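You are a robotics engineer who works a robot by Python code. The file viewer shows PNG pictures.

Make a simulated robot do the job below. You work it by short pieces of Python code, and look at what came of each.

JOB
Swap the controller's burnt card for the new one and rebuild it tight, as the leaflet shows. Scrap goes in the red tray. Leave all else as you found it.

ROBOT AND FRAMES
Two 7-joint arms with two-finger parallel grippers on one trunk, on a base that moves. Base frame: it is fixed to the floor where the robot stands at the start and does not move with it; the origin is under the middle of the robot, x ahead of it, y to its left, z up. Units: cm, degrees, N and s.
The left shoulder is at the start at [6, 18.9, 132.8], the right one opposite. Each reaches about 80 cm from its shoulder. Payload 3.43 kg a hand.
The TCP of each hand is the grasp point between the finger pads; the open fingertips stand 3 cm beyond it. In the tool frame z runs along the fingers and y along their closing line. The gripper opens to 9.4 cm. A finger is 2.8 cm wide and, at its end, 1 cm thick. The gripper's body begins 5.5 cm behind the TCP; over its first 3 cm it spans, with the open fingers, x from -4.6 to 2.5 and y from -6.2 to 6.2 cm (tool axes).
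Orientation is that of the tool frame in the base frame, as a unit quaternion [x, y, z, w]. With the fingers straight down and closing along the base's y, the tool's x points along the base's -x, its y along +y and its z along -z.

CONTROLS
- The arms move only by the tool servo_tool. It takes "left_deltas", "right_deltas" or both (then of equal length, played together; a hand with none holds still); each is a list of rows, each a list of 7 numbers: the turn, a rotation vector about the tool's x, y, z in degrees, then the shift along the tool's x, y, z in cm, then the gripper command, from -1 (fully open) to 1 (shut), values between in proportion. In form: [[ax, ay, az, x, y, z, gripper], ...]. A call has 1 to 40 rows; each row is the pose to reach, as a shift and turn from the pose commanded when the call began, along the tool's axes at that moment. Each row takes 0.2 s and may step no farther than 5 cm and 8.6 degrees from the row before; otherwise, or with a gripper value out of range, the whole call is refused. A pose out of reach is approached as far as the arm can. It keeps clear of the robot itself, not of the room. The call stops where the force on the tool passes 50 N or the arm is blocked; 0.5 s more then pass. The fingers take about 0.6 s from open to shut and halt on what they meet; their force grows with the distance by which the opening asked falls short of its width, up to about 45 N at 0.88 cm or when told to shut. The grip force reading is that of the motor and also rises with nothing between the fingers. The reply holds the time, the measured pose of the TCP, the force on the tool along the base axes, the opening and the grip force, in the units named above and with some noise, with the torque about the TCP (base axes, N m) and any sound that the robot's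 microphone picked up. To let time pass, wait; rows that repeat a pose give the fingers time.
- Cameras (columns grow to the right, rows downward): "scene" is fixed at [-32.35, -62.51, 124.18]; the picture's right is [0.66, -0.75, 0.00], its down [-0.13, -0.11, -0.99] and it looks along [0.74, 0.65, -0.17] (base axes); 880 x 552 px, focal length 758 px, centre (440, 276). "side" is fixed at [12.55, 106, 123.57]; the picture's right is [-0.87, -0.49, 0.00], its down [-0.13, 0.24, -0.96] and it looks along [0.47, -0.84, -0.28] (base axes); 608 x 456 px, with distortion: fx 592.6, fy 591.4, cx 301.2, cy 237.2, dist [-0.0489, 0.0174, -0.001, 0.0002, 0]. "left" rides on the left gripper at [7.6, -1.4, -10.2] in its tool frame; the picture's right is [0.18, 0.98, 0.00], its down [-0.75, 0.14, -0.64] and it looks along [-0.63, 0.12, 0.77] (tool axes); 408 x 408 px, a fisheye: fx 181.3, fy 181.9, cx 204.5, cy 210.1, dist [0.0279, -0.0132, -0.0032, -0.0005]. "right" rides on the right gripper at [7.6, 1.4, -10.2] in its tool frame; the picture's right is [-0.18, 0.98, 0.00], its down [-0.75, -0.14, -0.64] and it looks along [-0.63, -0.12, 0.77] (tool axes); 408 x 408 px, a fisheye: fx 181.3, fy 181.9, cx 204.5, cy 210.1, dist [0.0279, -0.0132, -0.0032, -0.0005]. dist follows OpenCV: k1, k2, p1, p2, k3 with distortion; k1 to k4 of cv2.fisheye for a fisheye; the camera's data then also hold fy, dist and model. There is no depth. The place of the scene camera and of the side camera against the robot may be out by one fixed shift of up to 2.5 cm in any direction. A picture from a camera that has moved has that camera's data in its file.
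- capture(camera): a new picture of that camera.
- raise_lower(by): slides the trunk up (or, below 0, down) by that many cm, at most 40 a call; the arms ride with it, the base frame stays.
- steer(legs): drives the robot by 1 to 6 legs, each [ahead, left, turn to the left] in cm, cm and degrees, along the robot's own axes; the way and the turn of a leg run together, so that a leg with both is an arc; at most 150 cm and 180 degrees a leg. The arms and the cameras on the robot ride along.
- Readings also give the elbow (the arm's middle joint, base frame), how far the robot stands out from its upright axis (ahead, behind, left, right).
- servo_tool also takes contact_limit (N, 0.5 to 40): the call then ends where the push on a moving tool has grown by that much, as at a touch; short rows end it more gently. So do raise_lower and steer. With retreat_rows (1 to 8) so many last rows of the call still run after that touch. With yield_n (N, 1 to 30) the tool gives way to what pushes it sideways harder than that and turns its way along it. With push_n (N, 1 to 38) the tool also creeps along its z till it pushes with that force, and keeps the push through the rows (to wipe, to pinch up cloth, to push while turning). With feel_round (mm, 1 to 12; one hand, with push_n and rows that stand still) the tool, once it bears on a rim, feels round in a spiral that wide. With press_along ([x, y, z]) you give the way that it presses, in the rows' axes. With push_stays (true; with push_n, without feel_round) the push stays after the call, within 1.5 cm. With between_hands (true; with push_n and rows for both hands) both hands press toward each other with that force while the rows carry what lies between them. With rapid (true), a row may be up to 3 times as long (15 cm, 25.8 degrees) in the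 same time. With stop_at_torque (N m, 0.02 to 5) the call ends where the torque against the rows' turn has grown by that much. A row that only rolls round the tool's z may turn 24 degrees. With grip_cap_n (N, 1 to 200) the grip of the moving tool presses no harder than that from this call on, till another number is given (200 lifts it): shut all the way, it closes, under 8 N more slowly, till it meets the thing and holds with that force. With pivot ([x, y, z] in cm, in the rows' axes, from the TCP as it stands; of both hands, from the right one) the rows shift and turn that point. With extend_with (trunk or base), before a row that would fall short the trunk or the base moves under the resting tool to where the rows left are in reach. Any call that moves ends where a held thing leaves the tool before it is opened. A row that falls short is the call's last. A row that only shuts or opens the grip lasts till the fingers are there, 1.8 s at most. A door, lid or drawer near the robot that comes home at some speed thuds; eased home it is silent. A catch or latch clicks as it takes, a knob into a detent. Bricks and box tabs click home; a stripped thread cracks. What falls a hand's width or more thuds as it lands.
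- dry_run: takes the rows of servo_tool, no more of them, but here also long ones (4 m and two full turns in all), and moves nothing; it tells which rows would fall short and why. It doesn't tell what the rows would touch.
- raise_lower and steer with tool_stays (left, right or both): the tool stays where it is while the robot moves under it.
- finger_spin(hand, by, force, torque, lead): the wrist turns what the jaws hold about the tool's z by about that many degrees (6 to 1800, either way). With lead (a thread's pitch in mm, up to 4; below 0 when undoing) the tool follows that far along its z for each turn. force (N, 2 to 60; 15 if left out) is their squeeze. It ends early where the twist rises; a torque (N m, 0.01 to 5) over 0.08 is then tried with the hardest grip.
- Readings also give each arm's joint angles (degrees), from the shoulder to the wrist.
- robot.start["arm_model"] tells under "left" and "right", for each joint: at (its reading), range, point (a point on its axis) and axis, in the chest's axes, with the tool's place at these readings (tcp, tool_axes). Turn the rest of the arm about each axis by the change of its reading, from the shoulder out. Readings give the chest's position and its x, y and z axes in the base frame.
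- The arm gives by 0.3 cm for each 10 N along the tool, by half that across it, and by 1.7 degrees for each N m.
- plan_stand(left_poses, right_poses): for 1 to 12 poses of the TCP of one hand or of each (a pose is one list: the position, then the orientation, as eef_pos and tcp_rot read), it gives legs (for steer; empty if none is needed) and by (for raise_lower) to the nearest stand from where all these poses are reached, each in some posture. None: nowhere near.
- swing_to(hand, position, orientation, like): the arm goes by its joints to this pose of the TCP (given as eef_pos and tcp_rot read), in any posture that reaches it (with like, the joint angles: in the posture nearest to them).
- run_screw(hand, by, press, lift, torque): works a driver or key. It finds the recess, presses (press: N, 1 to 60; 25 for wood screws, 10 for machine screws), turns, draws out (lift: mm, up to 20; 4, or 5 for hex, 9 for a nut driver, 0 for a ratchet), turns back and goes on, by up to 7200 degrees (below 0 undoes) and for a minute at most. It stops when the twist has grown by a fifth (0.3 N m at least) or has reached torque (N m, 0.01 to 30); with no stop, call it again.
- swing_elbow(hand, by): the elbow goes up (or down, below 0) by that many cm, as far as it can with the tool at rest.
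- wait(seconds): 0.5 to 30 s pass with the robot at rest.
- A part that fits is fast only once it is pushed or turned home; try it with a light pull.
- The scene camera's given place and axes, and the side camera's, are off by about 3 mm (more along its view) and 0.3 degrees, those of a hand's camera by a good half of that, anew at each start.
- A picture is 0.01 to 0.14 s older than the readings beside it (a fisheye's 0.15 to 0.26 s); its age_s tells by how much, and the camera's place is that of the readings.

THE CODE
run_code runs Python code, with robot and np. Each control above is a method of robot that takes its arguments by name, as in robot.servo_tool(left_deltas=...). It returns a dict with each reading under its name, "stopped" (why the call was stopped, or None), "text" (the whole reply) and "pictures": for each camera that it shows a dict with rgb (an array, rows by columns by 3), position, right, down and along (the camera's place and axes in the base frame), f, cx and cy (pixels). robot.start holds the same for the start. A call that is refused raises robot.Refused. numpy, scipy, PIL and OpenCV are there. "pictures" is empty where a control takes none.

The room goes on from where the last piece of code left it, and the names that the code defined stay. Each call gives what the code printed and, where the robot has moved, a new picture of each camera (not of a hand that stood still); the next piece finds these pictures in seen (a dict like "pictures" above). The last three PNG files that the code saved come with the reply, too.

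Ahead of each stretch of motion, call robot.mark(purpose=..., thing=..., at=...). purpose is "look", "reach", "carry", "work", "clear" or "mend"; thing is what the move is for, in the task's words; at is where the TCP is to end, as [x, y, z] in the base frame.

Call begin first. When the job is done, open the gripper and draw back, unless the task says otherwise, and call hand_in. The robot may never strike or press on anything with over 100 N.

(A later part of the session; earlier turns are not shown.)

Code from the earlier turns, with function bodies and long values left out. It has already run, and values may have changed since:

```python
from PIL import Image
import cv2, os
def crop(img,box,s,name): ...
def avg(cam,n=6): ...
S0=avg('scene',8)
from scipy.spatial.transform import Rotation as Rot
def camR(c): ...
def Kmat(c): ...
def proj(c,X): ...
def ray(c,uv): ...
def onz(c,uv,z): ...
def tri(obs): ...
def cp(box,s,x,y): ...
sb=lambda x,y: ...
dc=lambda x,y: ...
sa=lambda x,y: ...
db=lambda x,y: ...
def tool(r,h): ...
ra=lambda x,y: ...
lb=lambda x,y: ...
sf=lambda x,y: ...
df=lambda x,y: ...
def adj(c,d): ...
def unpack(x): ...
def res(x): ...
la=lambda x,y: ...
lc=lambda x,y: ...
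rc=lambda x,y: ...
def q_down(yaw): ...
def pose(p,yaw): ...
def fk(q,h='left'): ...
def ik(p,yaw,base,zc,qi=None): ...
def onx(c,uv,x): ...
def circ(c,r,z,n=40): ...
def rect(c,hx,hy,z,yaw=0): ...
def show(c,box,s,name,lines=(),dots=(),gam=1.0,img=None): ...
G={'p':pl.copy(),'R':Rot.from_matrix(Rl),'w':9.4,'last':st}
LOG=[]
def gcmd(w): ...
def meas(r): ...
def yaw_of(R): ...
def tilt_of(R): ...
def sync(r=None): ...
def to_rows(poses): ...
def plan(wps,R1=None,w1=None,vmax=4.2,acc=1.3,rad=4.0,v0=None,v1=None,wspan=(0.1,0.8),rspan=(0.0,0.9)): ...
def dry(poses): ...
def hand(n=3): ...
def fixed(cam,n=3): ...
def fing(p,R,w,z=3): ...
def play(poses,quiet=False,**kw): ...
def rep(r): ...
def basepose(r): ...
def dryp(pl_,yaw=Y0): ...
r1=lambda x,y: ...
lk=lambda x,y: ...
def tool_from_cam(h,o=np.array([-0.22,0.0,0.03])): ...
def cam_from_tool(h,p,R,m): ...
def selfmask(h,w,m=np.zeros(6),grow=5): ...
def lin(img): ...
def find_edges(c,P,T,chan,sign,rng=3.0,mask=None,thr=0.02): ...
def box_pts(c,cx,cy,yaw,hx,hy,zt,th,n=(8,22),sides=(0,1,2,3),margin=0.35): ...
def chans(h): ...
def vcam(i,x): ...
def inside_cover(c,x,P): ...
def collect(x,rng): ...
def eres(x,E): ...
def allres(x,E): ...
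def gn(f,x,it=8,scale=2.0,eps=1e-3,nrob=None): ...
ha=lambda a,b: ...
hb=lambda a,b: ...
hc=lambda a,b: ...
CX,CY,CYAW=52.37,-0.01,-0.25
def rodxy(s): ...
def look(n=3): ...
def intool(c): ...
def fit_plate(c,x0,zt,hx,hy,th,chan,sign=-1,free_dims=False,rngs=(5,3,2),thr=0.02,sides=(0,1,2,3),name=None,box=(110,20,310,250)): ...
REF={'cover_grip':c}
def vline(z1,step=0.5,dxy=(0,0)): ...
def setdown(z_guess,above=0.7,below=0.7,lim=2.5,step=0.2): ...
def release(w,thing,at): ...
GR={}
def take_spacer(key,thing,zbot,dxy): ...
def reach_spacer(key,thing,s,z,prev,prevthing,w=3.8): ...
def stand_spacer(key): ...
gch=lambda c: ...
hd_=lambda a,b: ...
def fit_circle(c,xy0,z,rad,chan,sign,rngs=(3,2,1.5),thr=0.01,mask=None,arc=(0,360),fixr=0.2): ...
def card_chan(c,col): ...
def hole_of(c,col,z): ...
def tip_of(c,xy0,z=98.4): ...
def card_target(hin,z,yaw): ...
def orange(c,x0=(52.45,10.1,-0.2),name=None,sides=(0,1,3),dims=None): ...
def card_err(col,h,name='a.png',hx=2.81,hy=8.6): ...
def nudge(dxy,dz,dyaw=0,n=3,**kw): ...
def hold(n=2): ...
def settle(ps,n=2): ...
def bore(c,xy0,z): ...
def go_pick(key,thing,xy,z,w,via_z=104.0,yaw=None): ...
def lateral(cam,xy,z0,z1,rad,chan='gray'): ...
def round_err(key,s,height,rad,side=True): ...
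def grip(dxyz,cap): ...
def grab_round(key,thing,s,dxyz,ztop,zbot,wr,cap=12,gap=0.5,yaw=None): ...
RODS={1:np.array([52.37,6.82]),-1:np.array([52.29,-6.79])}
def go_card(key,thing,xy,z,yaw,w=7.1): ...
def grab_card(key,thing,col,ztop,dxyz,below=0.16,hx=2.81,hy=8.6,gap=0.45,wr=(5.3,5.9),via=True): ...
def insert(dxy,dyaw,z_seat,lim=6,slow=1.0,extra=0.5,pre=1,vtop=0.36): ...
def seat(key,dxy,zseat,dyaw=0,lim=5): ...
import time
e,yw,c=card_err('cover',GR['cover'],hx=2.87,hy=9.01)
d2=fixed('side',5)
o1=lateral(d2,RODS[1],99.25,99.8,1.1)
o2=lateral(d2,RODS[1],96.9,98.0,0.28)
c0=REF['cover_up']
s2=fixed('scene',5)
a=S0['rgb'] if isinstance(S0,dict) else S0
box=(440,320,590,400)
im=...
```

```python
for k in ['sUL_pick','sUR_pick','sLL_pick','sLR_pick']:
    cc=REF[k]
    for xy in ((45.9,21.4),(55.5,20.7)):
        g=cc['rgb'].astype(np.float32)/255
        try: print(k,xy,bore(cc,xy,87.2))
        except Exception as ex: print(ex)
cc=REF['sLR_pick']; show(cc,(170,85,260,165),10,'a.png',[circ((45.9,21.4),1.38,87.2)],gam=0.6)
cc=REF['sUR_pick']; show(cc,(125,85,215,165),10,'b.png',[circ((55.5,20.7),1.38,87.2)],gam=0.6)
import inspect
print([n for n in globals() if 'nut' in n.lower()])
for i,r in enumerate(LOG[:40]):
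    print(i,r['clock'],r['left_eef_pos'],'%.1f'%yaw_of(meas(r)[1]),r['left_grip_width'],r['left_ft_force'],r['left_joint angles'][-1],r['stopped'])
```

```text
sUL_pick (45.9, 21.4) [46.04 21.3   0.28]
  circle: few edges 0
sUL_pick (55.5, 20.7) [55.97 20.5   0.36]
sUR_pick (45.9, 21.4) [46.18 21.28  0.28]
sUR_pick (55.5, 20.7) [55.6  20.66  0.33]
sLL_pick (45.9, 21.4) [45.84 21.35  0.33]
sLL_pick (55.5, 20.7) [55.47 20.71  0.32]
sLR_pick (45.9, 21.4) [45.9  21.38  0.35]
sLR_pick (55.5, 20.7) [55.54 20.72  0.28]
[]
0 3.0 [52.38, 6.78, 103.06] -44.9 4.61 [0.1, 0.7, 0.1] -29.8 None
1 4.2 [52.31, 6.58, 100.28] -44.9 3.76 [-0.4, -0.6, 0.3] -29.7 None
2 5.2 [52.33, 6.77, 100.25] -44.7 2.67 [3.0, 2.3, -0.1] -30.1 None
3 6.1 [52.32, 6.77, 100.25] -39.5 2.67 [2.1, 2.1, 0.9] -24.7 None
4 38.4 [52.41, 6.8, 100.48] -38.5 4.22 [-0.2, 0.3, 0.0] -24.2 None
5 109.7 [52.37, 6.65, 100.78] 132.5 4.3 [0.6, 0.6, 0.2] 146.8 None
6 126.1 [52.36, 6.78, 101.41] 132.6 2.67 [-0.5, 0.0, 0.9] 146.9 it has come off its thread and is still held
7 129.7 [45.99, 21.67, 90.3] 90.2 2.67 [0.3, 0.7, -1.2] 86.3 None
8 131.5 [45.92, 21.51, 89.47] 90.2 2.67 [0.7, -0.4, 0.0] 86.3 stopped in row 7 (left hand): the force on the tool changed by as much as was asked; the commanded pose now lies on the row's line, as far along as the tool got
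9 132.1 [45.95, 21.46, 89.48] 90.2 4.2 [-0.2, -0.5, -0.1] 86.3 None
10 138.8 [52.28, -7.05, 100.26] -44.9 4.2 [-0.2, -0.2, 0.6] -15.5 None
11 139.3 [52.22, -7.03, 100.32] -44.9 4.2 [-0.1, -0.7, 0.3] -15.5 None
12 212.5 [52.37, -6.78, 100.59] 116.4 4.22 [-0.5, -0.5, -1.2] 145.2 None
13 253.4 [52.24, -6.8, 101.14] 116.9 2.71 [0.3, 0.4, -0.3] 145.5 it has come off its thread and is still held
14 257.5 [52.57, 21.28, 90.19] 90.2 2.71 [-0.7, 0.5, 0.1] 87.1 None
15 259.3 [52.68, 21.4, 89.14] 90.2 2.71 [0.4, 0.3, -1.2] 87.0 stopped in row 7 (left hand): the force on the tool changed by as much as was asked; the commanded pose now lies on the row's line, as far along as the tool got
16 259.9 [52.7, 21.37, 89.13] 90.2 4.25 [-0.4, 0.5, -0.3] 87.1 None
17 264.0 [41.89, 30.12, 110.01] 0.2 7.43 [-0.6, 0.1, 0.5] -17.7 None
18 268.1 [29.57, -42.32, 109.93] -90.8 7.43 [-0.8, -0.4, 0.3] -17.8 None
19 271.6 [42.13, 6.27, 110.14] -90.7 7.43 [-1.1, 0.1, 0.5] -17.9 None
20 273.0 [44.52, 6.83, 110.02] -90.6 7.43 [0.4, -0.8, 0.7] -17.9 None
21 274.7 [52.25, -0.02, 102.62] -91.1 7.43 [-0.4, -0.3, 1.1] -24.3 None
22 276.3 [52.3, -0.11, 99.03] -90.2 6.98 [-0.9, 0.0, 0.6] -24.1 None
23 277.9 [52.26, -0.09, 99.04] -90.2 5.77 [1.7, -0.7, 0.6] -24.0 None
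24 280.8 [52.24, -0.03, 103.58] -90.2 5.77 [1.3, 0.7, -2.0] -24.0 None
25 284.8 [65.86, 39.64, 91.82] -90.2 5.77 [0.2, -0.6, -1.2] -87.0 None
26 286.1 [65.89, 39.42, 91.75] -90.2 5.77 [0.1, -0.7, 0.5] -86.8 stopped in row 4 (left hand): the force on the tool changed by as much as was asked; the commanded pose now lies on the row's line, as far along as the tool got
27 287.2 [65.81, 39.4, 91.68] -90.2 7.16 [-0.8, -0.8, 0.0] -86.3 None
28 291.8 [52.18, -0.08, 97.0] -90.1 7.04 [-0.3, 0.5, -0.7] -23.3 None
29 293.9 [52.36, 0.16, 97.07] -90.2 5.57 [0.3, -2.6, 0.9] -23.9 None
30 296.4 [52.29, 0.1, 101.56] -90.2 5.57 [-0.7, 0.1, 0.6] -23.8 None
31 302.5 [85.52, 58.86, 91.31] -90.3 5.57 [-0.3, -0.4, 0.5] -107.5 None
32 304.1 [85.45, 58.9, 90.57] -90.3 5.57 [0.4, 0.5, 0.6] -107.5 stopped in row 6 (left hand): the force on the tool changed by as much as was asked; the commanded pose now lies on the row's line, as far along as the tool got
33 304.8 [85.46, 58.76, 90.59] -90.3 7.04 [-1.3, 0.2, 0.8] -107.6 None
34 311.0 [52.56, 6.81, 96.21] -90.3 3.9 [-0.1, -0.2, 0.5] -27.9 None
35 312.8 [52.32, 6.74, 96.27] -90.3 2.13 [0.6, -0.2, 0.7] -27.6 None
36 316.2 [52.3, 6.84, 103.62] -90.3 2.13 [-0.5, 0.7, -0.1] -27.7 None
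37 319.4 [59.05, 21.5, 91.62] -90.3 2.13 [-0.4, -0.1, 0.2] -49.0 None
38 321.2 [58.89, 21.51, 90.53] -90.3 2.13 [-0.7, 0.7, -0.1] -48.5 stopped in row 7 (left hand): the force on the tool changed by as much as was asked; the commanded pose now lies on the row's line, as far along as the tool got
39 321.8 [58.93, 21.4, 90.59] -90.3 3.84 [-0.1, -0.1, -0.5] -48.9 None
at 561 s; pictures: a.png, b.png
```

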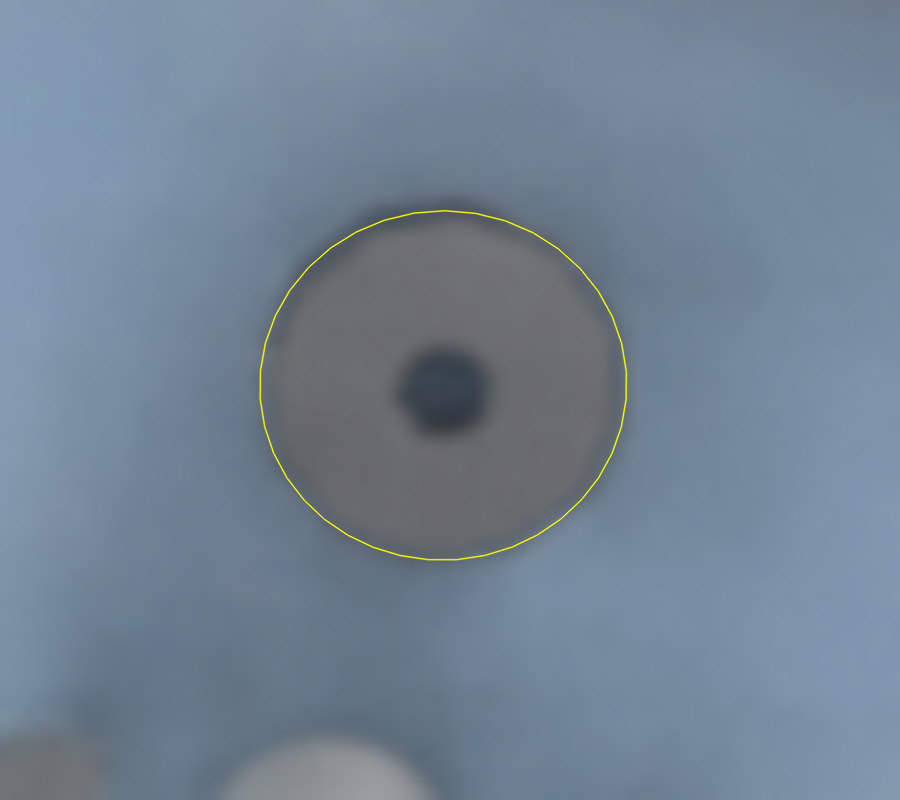

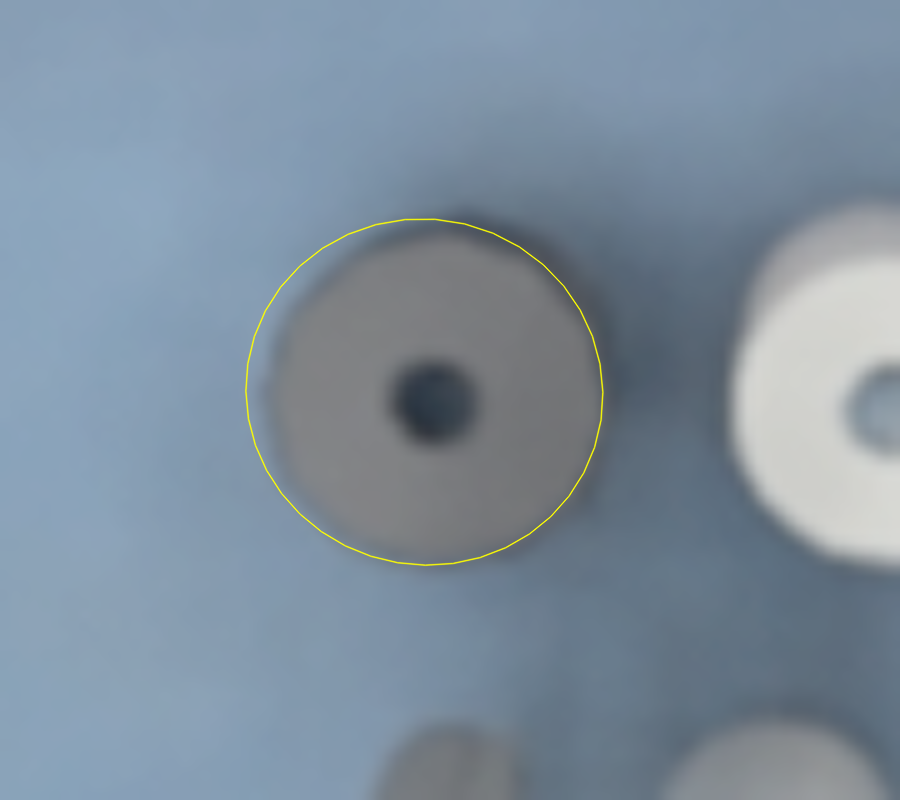

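```python
print(robot.start['arm_model']['left'][-1] if isinstance(robot.start['arm_model']['left'],list) else robot.start['arm_model']['left'])
r=release(7.3,'controller cover',[52.35,0,104.5])
def go_nut(key,thing,xy,yaw,z=89.3,via=104.5,rs=(0.2,0.85)):
    p0=G['p'].copy(); t=np.array([xy[0],xy[1],z])+[0.13,0.02,0.0]
    robot.mark(purpose='reach',thing=thing,at=list(map(float,t)))
    ps=plan([[p0[0],p0[1],via],[t[0],t[1],via-1.0],t],q_down(yaw),4.3,rad=[2.5,5],v1=(2.5,0.6),acc=1.1,wspan=(0.3,0.7),rspan=rs)
    ps=settle(ps,2); print(len(ps)); rr=dry(ps); assert 'every row' in rr['text']
    r=play(ps); time.sleep(0.25); c=look(); REF[key+'_pick']=c; return c
c=go_nut('nutL','thumb nut',(45.88,21.37),-30)
b=bore(c,(45.88,21.37),87.2); print('bore',b,'in tool',c['tR'].inv().apply(np.r_[b[:2],87.2]-c['tp']))
show(c,(140,120,280,240),7,'a.png',[circ(b,b[2],87.2),circ(b,1.38,87.2)]+fing(c['tp'],c['tR'],c['w']),gam=0.7)
s2=fixed('scene'); show(s2,(340,340,440,420),9,'b.png')
```

```text
{'at': [7.81, 18.11, 10.94, 118.86, 0.0, 32.07, -7.81], 'range': [[-129.0, 129.0], [-18.0, 155.0], [-26.0, 95.0], [2.0, 147.0], [-164.0, 164.0], [-115.0, 55.0], [-172.0, 172.0]], 'point': [[5.85, 18.84, -9.95], [5.84, 18.84, 0.05], [10.71, 19.51, 15.15], [21.33, 20.96, 27.36], [28.81, 21.99, 21.88], [38.5, 23.32, 6.3], [38.51, 23.33, -0.7]], 'axis': [[-0.0012, -0.0003, 1.0], [-0.1359, 0.9907, 0.0001], [-0.1359, 0.9907, 0.0001], [-0.1359, 0.9907, 0.0001], [-0.5272, -0.0725, 0.8466], [-0.1359, 0.9907, 0.0002], [-0.0014, -0.0004, 1.0]], 'slides': [False, False, False, False, False, False, False], 'tcp': [38.53, 23.33, -14.2], 'tool_axes': [[-1.0, 0.0001, -0.0014], [0.0001, 1.0, 0.0004], [0.0014, 0.0004, -1.0]]}
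t 561.3 | p [52.31  0.04 99.04] yaw -90.73 tilt [ 0.08 -0.08] | cmd [52.52  0.03 99.05] -90.89 | F [0.7, 0.0, 0.4] M [0.01, -0.01, -0.01] w 7.28 gf 0.2 chest z 131.47
20
every row is in reach
t 566.2 | p [45.7  21.22 89.04] yaw -30.02 tilt [-0.03 -0.11] | cmd [46.01 21.39 89.3 ] -30.00 | F [0.2, 0.3, 0.3] M [0.01, 0.02, 0.02] w 4.32 gf 0.0 chest z 131.38
  look: pose [45.82 21.26 89.01] yaw -30.04 tilt [-0.   -0.12] cam-read [ 0.23  0.07 -0.05] err to cmd [-0.19 -0.13 -0.29] -0.04
bore [45.8  21.32  0.29] in tool [0.05 0.05 1.81]
at 566 s; pictures: scene, left, side, a.png, b.png
```

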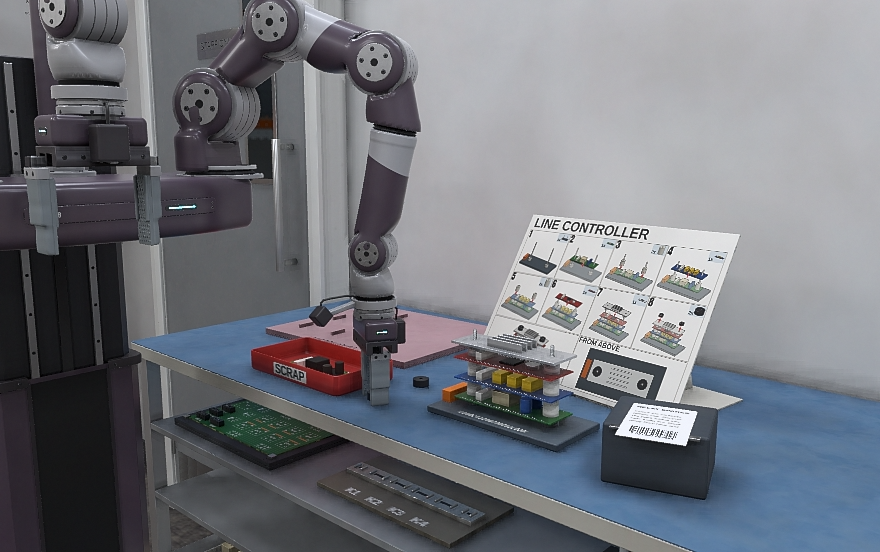

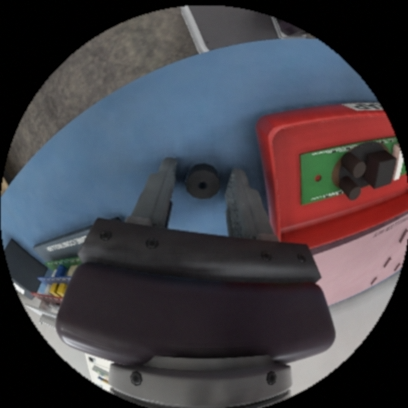

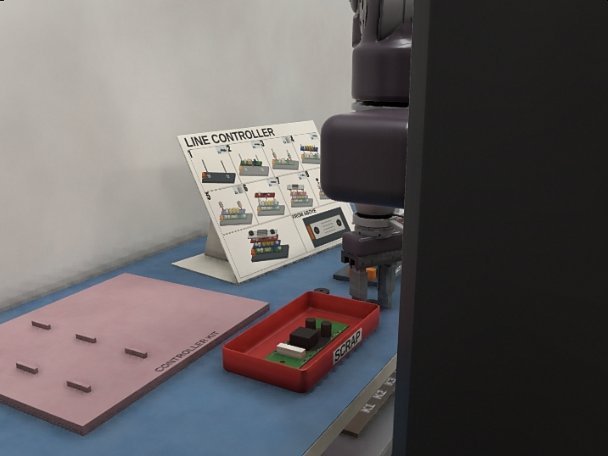

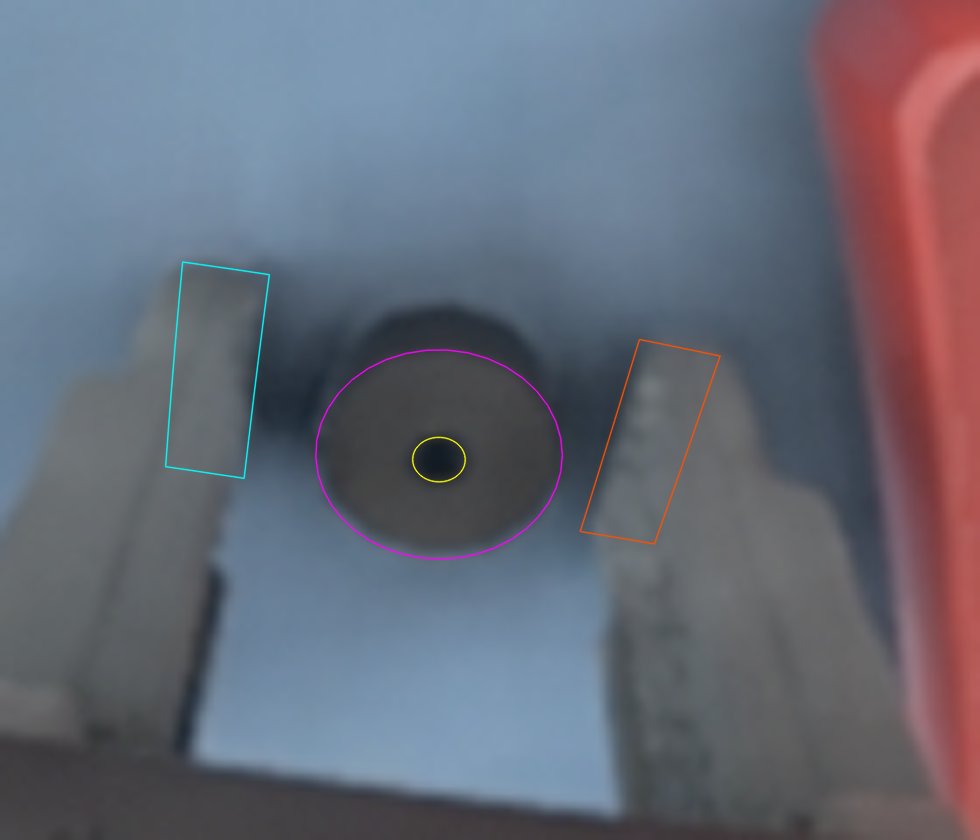

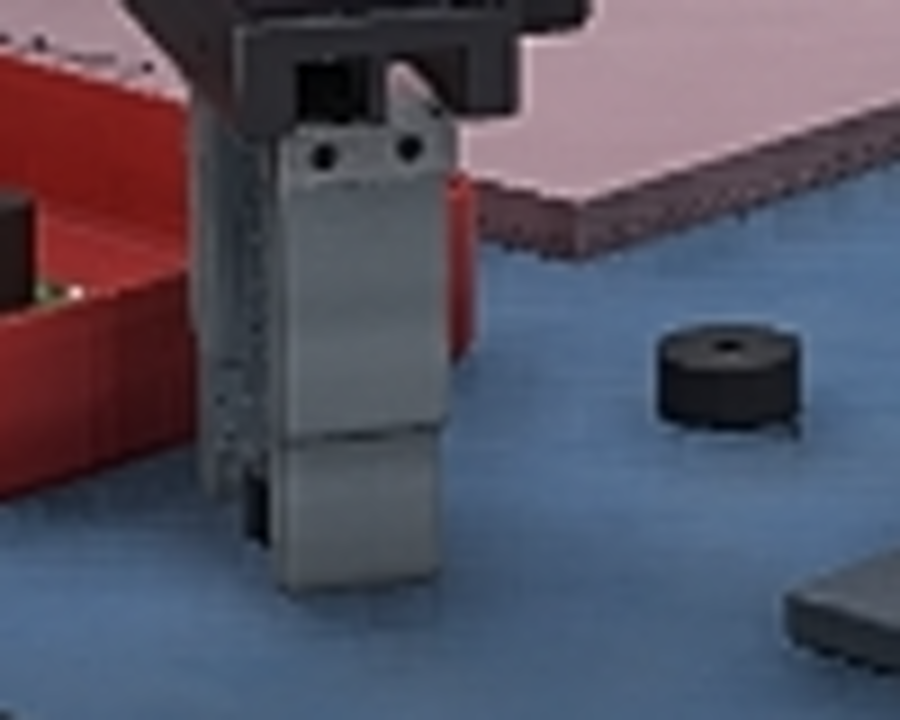

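```python
r=grab_round('nutL','thumb nut',1,[-0.02,0.06,0.27],87.2,85.86,(2.5,2.95),cap=14,gap=0.35,yaw=38)
time.sleep(0.3)
def nut_err(key,s):
    c=look(); REF[key+'_hover']=c; zb=c['tp'][2]-GR[key]; zt=zb+1.34
    b=bore(c,c['tp'][:2],zt); hin=c['tR'].inv().apply(np.r_[b[:2],zt]-c['tp'])
    ax=c['tp']+c['tR'].apply([hin[0],hin[1],GR[key]])
    e=RODS[s]-ax[:2]; print('  in tool',hin,'bottom at',ax,'need (readings)',e)
    for nm,fn in (('scene','b.png'),('side','c.png')):
        s2=fixed(nm,5); o2=lateral(s2,RODS[s],97.3,98.1,0.26); o1=lateral(s2,ax[:2],zb+0.4,zb+1.0,1.36)
        print('  ',nm,'part',np.round(o1[:2],2),'rod',np.round(o2[:2],2),'dir',o1[2],'need %.2f'%(e@o1[2]+o2[0]-o1[0]),'by readings %.2f'%(e@o1[2]))
        u,v=proj(s2,[*RODS[s],98.5])[0].astype(int)
        show(s2,(u-30,v-30,u+30,v+22),15,fn,[circ(ax[:2],1.36,zb+0.2),np.linspace([*RODS[s],96.9],[*RODS[s],98.45],8)],gam=0.7)
    show(c,(140,120,280,240),7,'a.png',[circ(b,b[2],zt),np.linspace([*RODS[s],96.9],[*RODS[s],98.4],8)],gam=0.7)
    return e,c
e,c=nut_err('nutL',1)
```

```text
t 566.8 | p [45.62 21.42 89.37] yaw -30.02 tilt [-0.14 -0.08] | cmd [45.99 21.45 89.57] -30.00 | F [-0.6, -1.2, 0.7] M [-0.01, 0.01, 0.0] w 3.39 gf 0.2 chest z 131.38
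t 567.7 | p [45.66 21.39 89.41] yaw -30.02 tilt [-0.03 -0.11] | cmd [45.99 21.45 89.57] -30.00 | F [0.7, -0.7, 0.1] M [0.04, 0.02, 0.02] w 2.55 gf 11.4 chest z 131.38
  look: pose [45.72 21.33 89.45] yaw -30.00 tilt [-0.02 -0.08] cam-read [ 0.11 -0.12  0.08] err to cmd [-0.27 -0.12 -0.12] 0.00
  in tool [-0.17  0.01  2.25] h 3.59
t 572.5 | p [ 52.23   6.67 102.41] yaw 37.70 tilt [0.22 0.07] | cmd [ 52.44   6.71 102.51] 38.00 | F [-0.7, -0.2, 0.6] M [-0.02, 0.0, -0.03] w 2.54 gf 10.9 chest z 131.39
  look: pose [ 52.29   6.64 102.37] yaw 37.64 tilt [0.18 0.07] cam-read [ 0.12 -0.06 -0.07] err to cmd [-0.15 -0.07 -0.14] -0.36
  in tool [-0.13  0.03  2.25] bottom at [52.39  6.75 98.78] need (readings) [-0.02  0.07]
   scene part [-0.06  1.3 ] rod [0.02 0.29] dir [ 0.62 -0.78] need 0.01 by readings -0.07
   side part [0.27 1.48] rod [0.07 0.28] dir [-0.93 -0.37] need -0.22 by readings -0.01
at 573 s; pictures: scene, left, side, b.png, c.png, a.png
```

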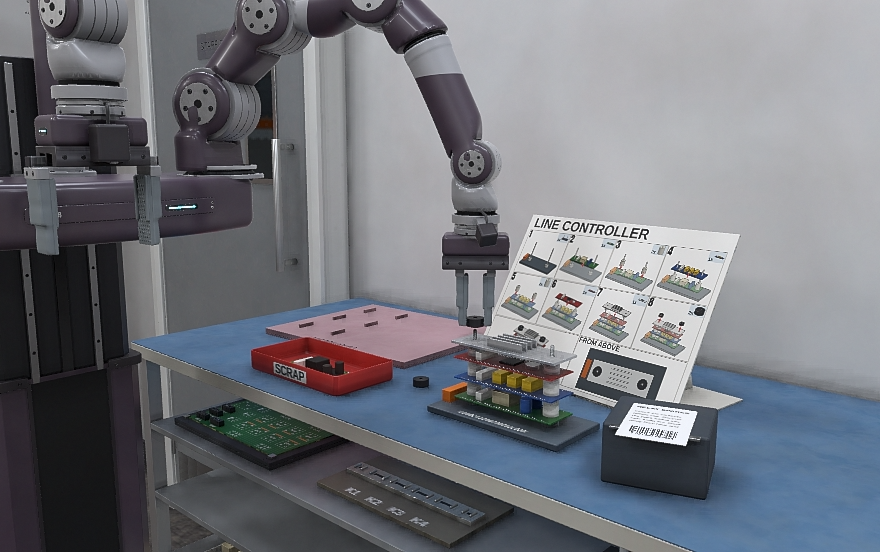

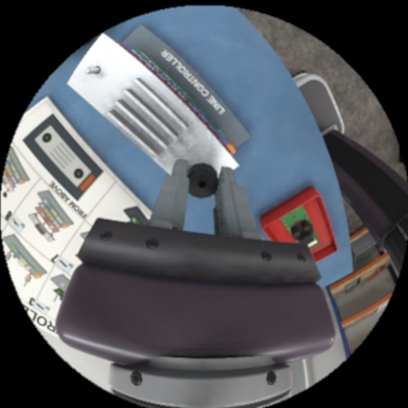

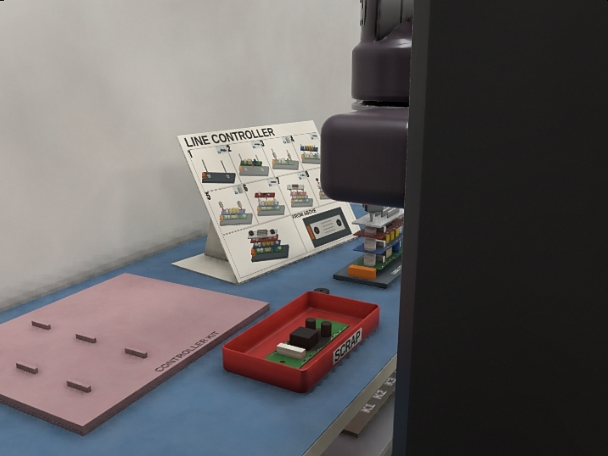

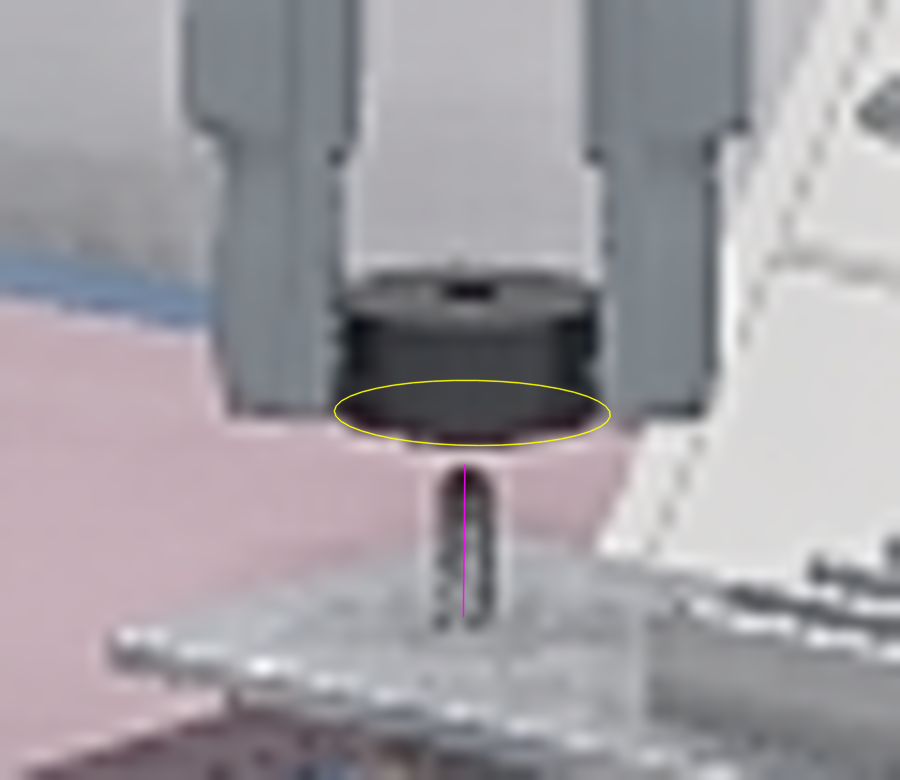

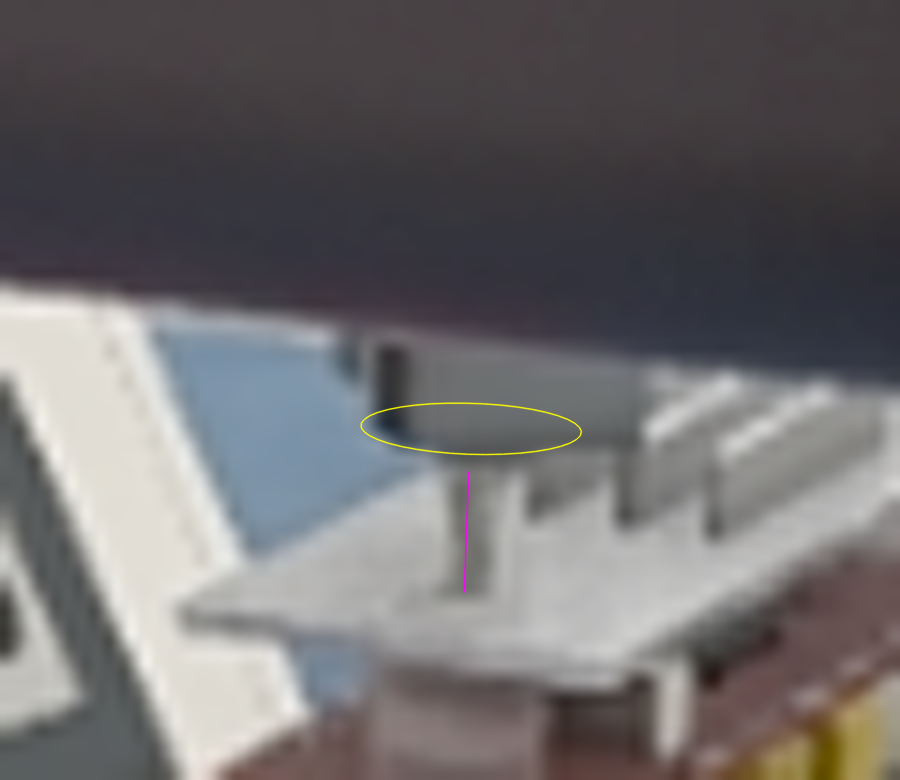

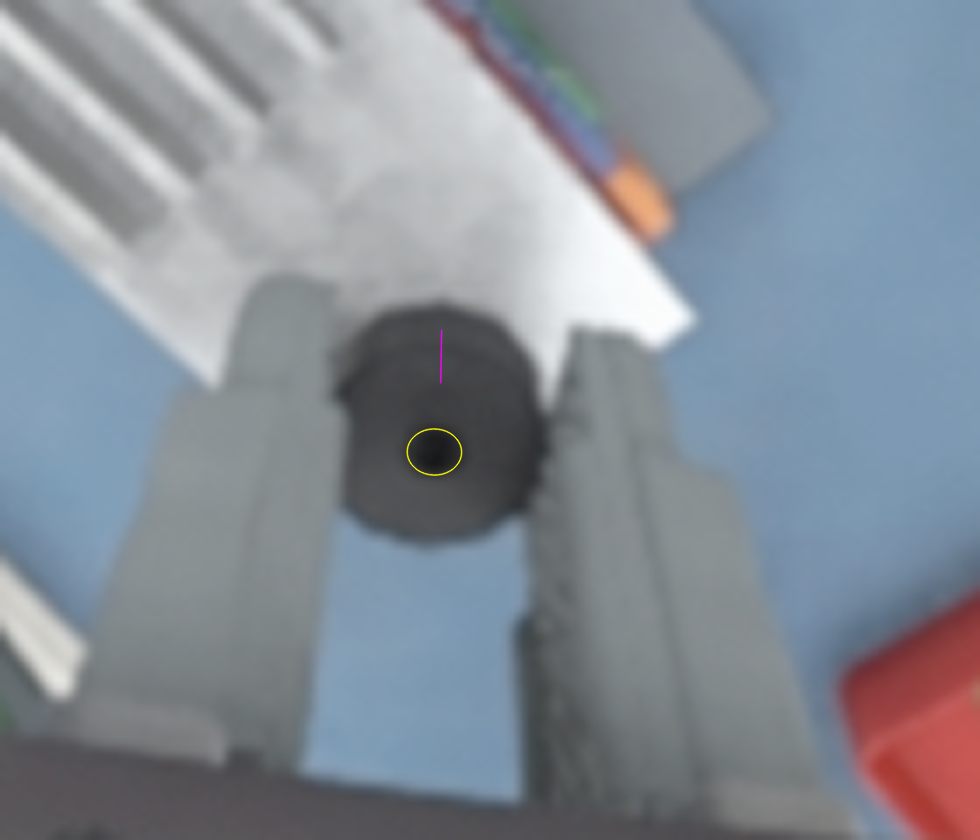

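```python
robot.mark(purpose='carry',thing='thumb nut',at=[52.3,6.7,100.9])
zoff=c['tp'][2]-G['p'][2]
r=insert((0.0,0.04),0,97.35+GR['nutL']-zoff,lim=4,slow=1.0,extra=0.35,vtop=0.2)
time.sleep(0.3)
c=look(); print('nut bottom %.2f'%(c['tp'][2]-GR['nutL']))
def nut_pic(s,name='b.png'):
    s2=fixed('scene',5); u,v=proj(s2,[*RODS[s],98.0])[0].astype(int); box=(u-25,v-22,u+25,v+18)
    a=S0['rgb'] if isinstance(S0,dict) else S0
    im=np.hstack([cv2.resize((255*(x[box[1]:box[3],box[0]:box[2]]/255.)**0.7).astype(np.uint8),None,fx=12,fy=12,interpolation=cv2.INTER_CUBIC) for x in (a,s2['rgb'])])
    Image.fromarray(im).save(name); return s2
nut_pic(1); show(c,(140,120,280,240),7,'a.png',gam=0.7)
```

```text
t 575.5 | p [ 52.29   6.72 101.  ] yaw 37.45 tilt [ 0.18 -0.18] | cmd [ 52.44   6.75 101.  ] 38.00 | F [2.0, -1.4, 0.8] M [-0.04, -0.04, -0.04] w 2.57 gf 13.0 chest z 131.3
    ["stopped in row 12 (left hand): the force on the tool changed by as much as was asked; the commanded pose now lies on the row's line, as far along as the tool got"]
  look: pose [ 52.32   6.67 100.96] yaw 37.46 tilt [ 0.19 -0.15] cam-read [ 0.06 -0.11 -0.08] err to cmd [-0.12 -0.08 -0.04] -0.54
nut bottom 97.37
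at 575 s; pictures: scene, left, side, b.png, a.png
```

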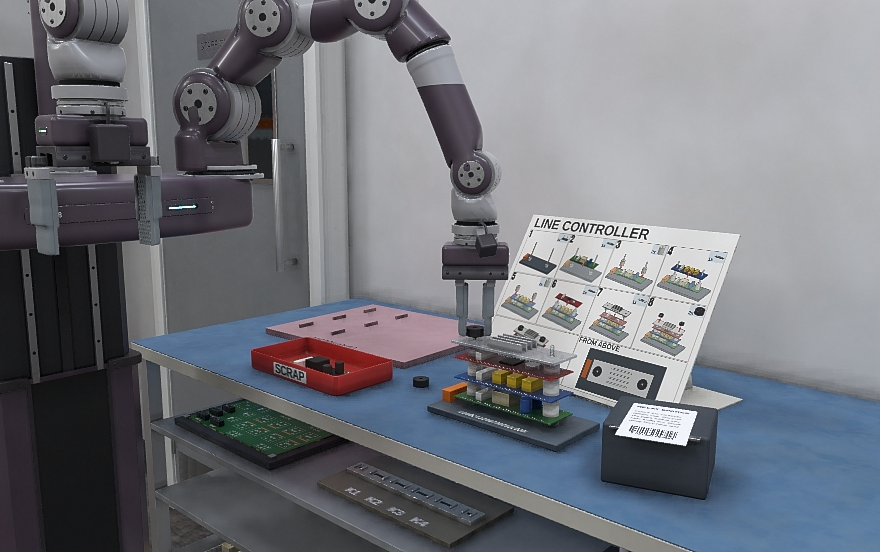

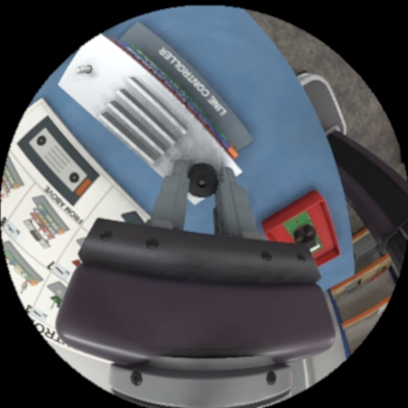

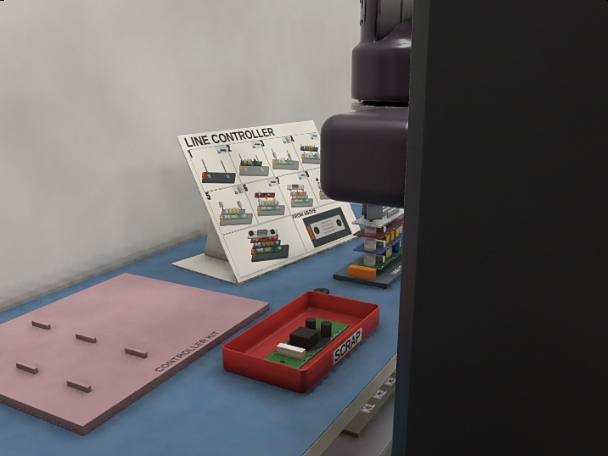

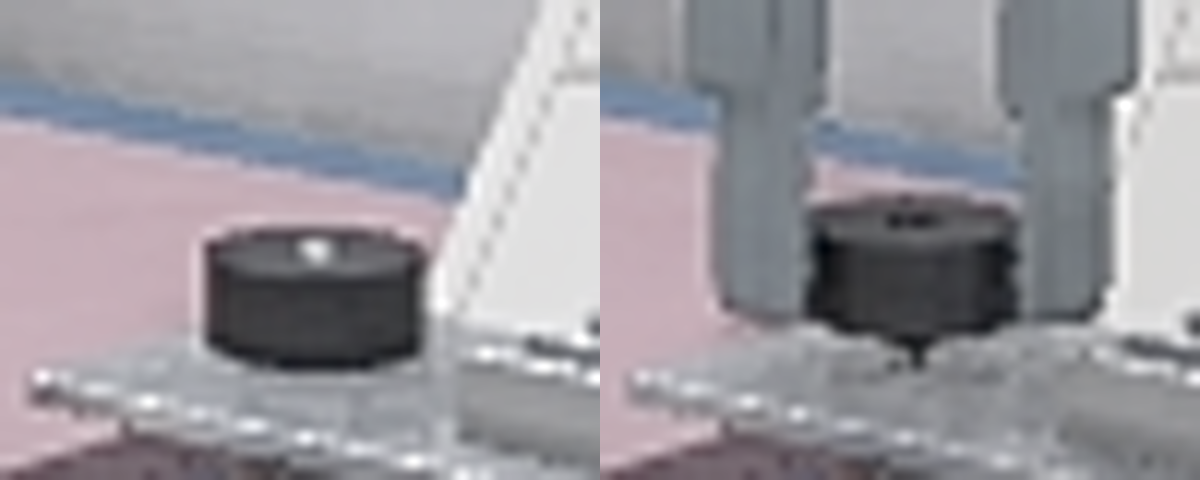

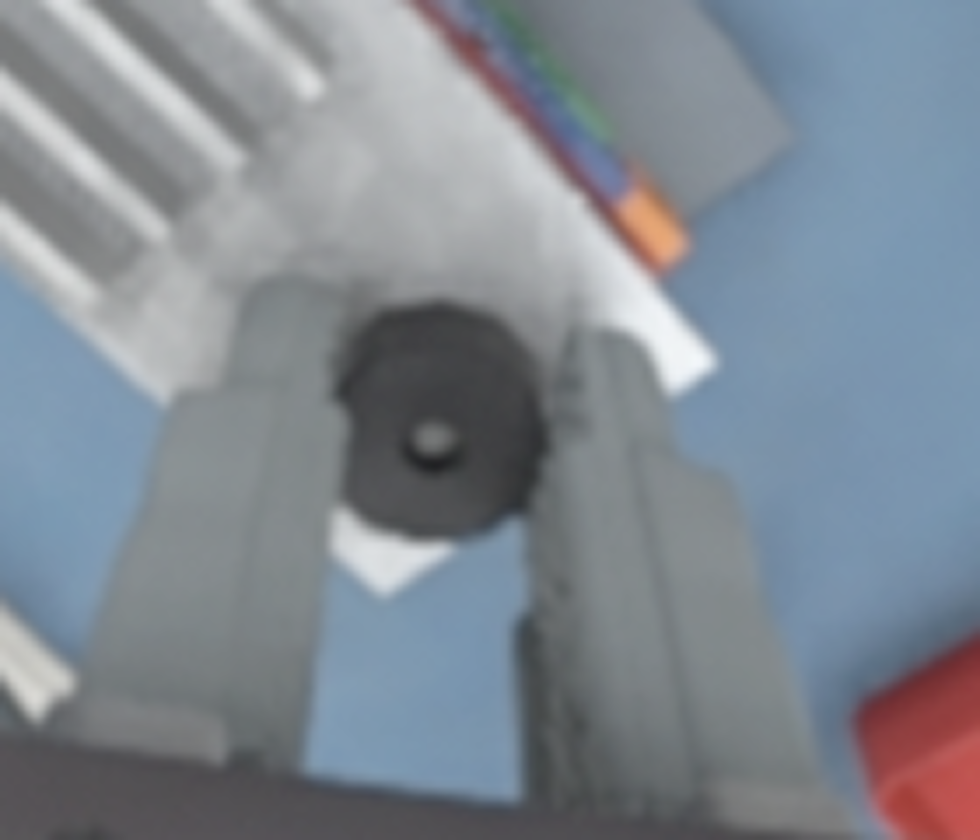

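```python
print(G['last']['left_joint angles'])
b=bore(REF['nutL_hover'],REF['nutL_hover']['tp'][:2],REF['nutL_hover']['tp'][2]-2.25)
def first_stroke(hin,deg=180,push=3):
    p0=G['p'].copy(); R0_=G['R']; h=np.array([hin[0],hin[1],0.]); ax=p0+R0_.apply(h)
    n=int(np.ceil(deg/8.3))+2; wts=np.ones(n); wts[0]=wts[-1]=0.35; wts[1]=wts[-2]=0.75; a=np.cumsum(wts)/wts.sum()*deg
    assert np.diff(a).max()<8.55
    ps=[]
    for ak in a:
        R=Rot.from_euler('z',-ak,degrees=True)*R0_
        ps.append((ax-R.apply(h)-[0,0,0.1*ak/360],R,0.0))
    rr=dry(ps); assert 'every row' in rr['text']
    return play(ps,push_n=push,stop_at_torque=0.2) 
robot.mark(purpose='work',thing='thumb nut',at=[52.37,6.82,100.9])
try:
    r=first_stroke((-0.11,0.01))
except robot.Refused as ex:
    print('refused',ex)
time.sleep(0.3); c=look(); print('nut bottom %.2f'%(c['tp'][2]-GR['nutL']),G['last']['left_joint angles'])
nut_pic(1); show(c,(140,120,280,240),7,'a.png',gam=0.7)
```

```text
[27.9, 41.4, 29.9, 85.6, -0.5, 22.9, 100.7]
left hand would fall short: row 24 (row 24: joint 7 at its end (1 is at the shoulder); short by 0.0 cm and 107.0 degrees; another posture of the arm reaches the last pose; with extend_with the robot looks for a place from which the rows are in reach)
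Traceback (most recent call last):
  File "code85", line 15, in <module>
    r=first_stroke((-0.11,0.01))
  File "code85", line 11, in first_stroke
    rr=dry(ps); assert 'every row' in rr['text']
                       ^^^^^^^^^^^^^^^^^^^^^^^^^
AssertionError
at 575 s; pictures: scene, side
```

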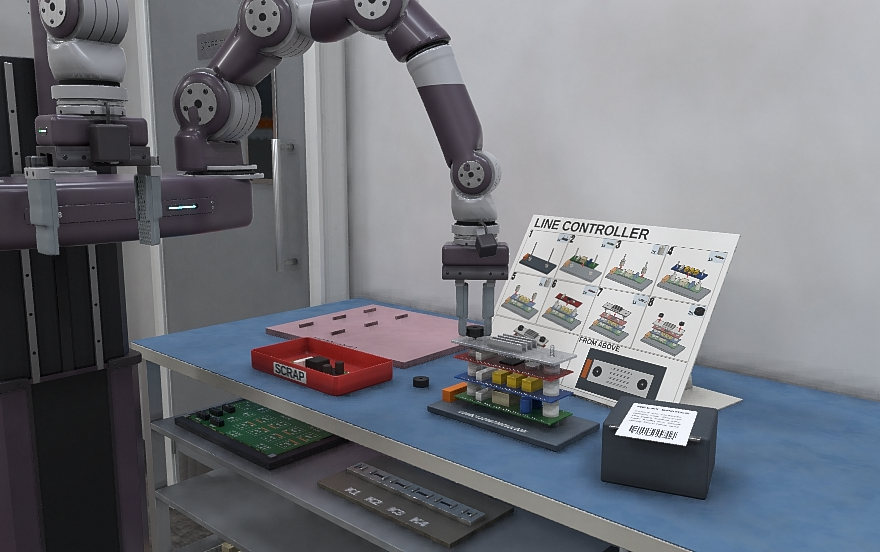

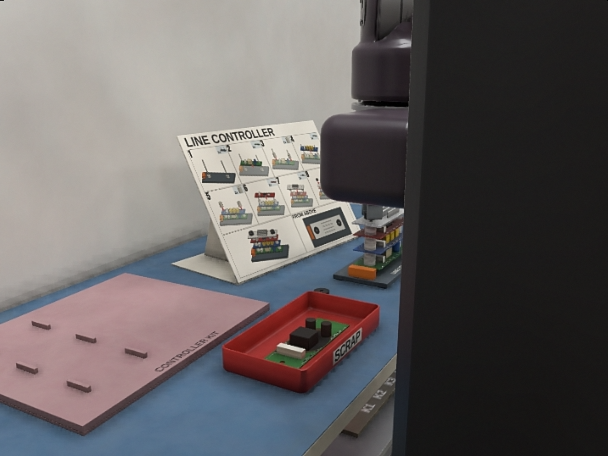

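```python
robot.mark(purpose='work',thing='thumb nut',at=[52.37,6.82,100.9])
try:
    r=first_stroke((-0.11,0.01),175)
except robot.Refused as ex:
    print('refused',ex)
time.sleep(0.3); c=look(); print('nut bottom %.2f'%(c['tp'][2]-GR['nutL']),G['last']['left_joint angles'])
nut_pic(1); show(c,(140,120,280,240),7,'a.png',gam=0.7)
```

```text
every row is in reach
t 580.6 | p [ 52.47   6.73 100.84] yaw -136.93 tilt [ 0.08 -0.21] | cmd [ 52.47   6.73 100.84] -136.93 | F [2.6, -1.0, 3.6] M [0.0, 0.03, 0.06] w 2.52 gf 13.0 chest z 131.3
  look: pose [ 52.55   6.77 100.8 ] yaw -136.93 tilt [ 0.07 -0.21] cam-read [ 0.15  0.08 -0.07] err to cmd [ 0.08  0.04 -0.04] 0.00
nut bottom 97.21 [28.4, 41.2, 30.5, 85.1, 0.2, 22.8, -74.9]
at 581 s; pictures: scene, left, side, b.png, a.png
```

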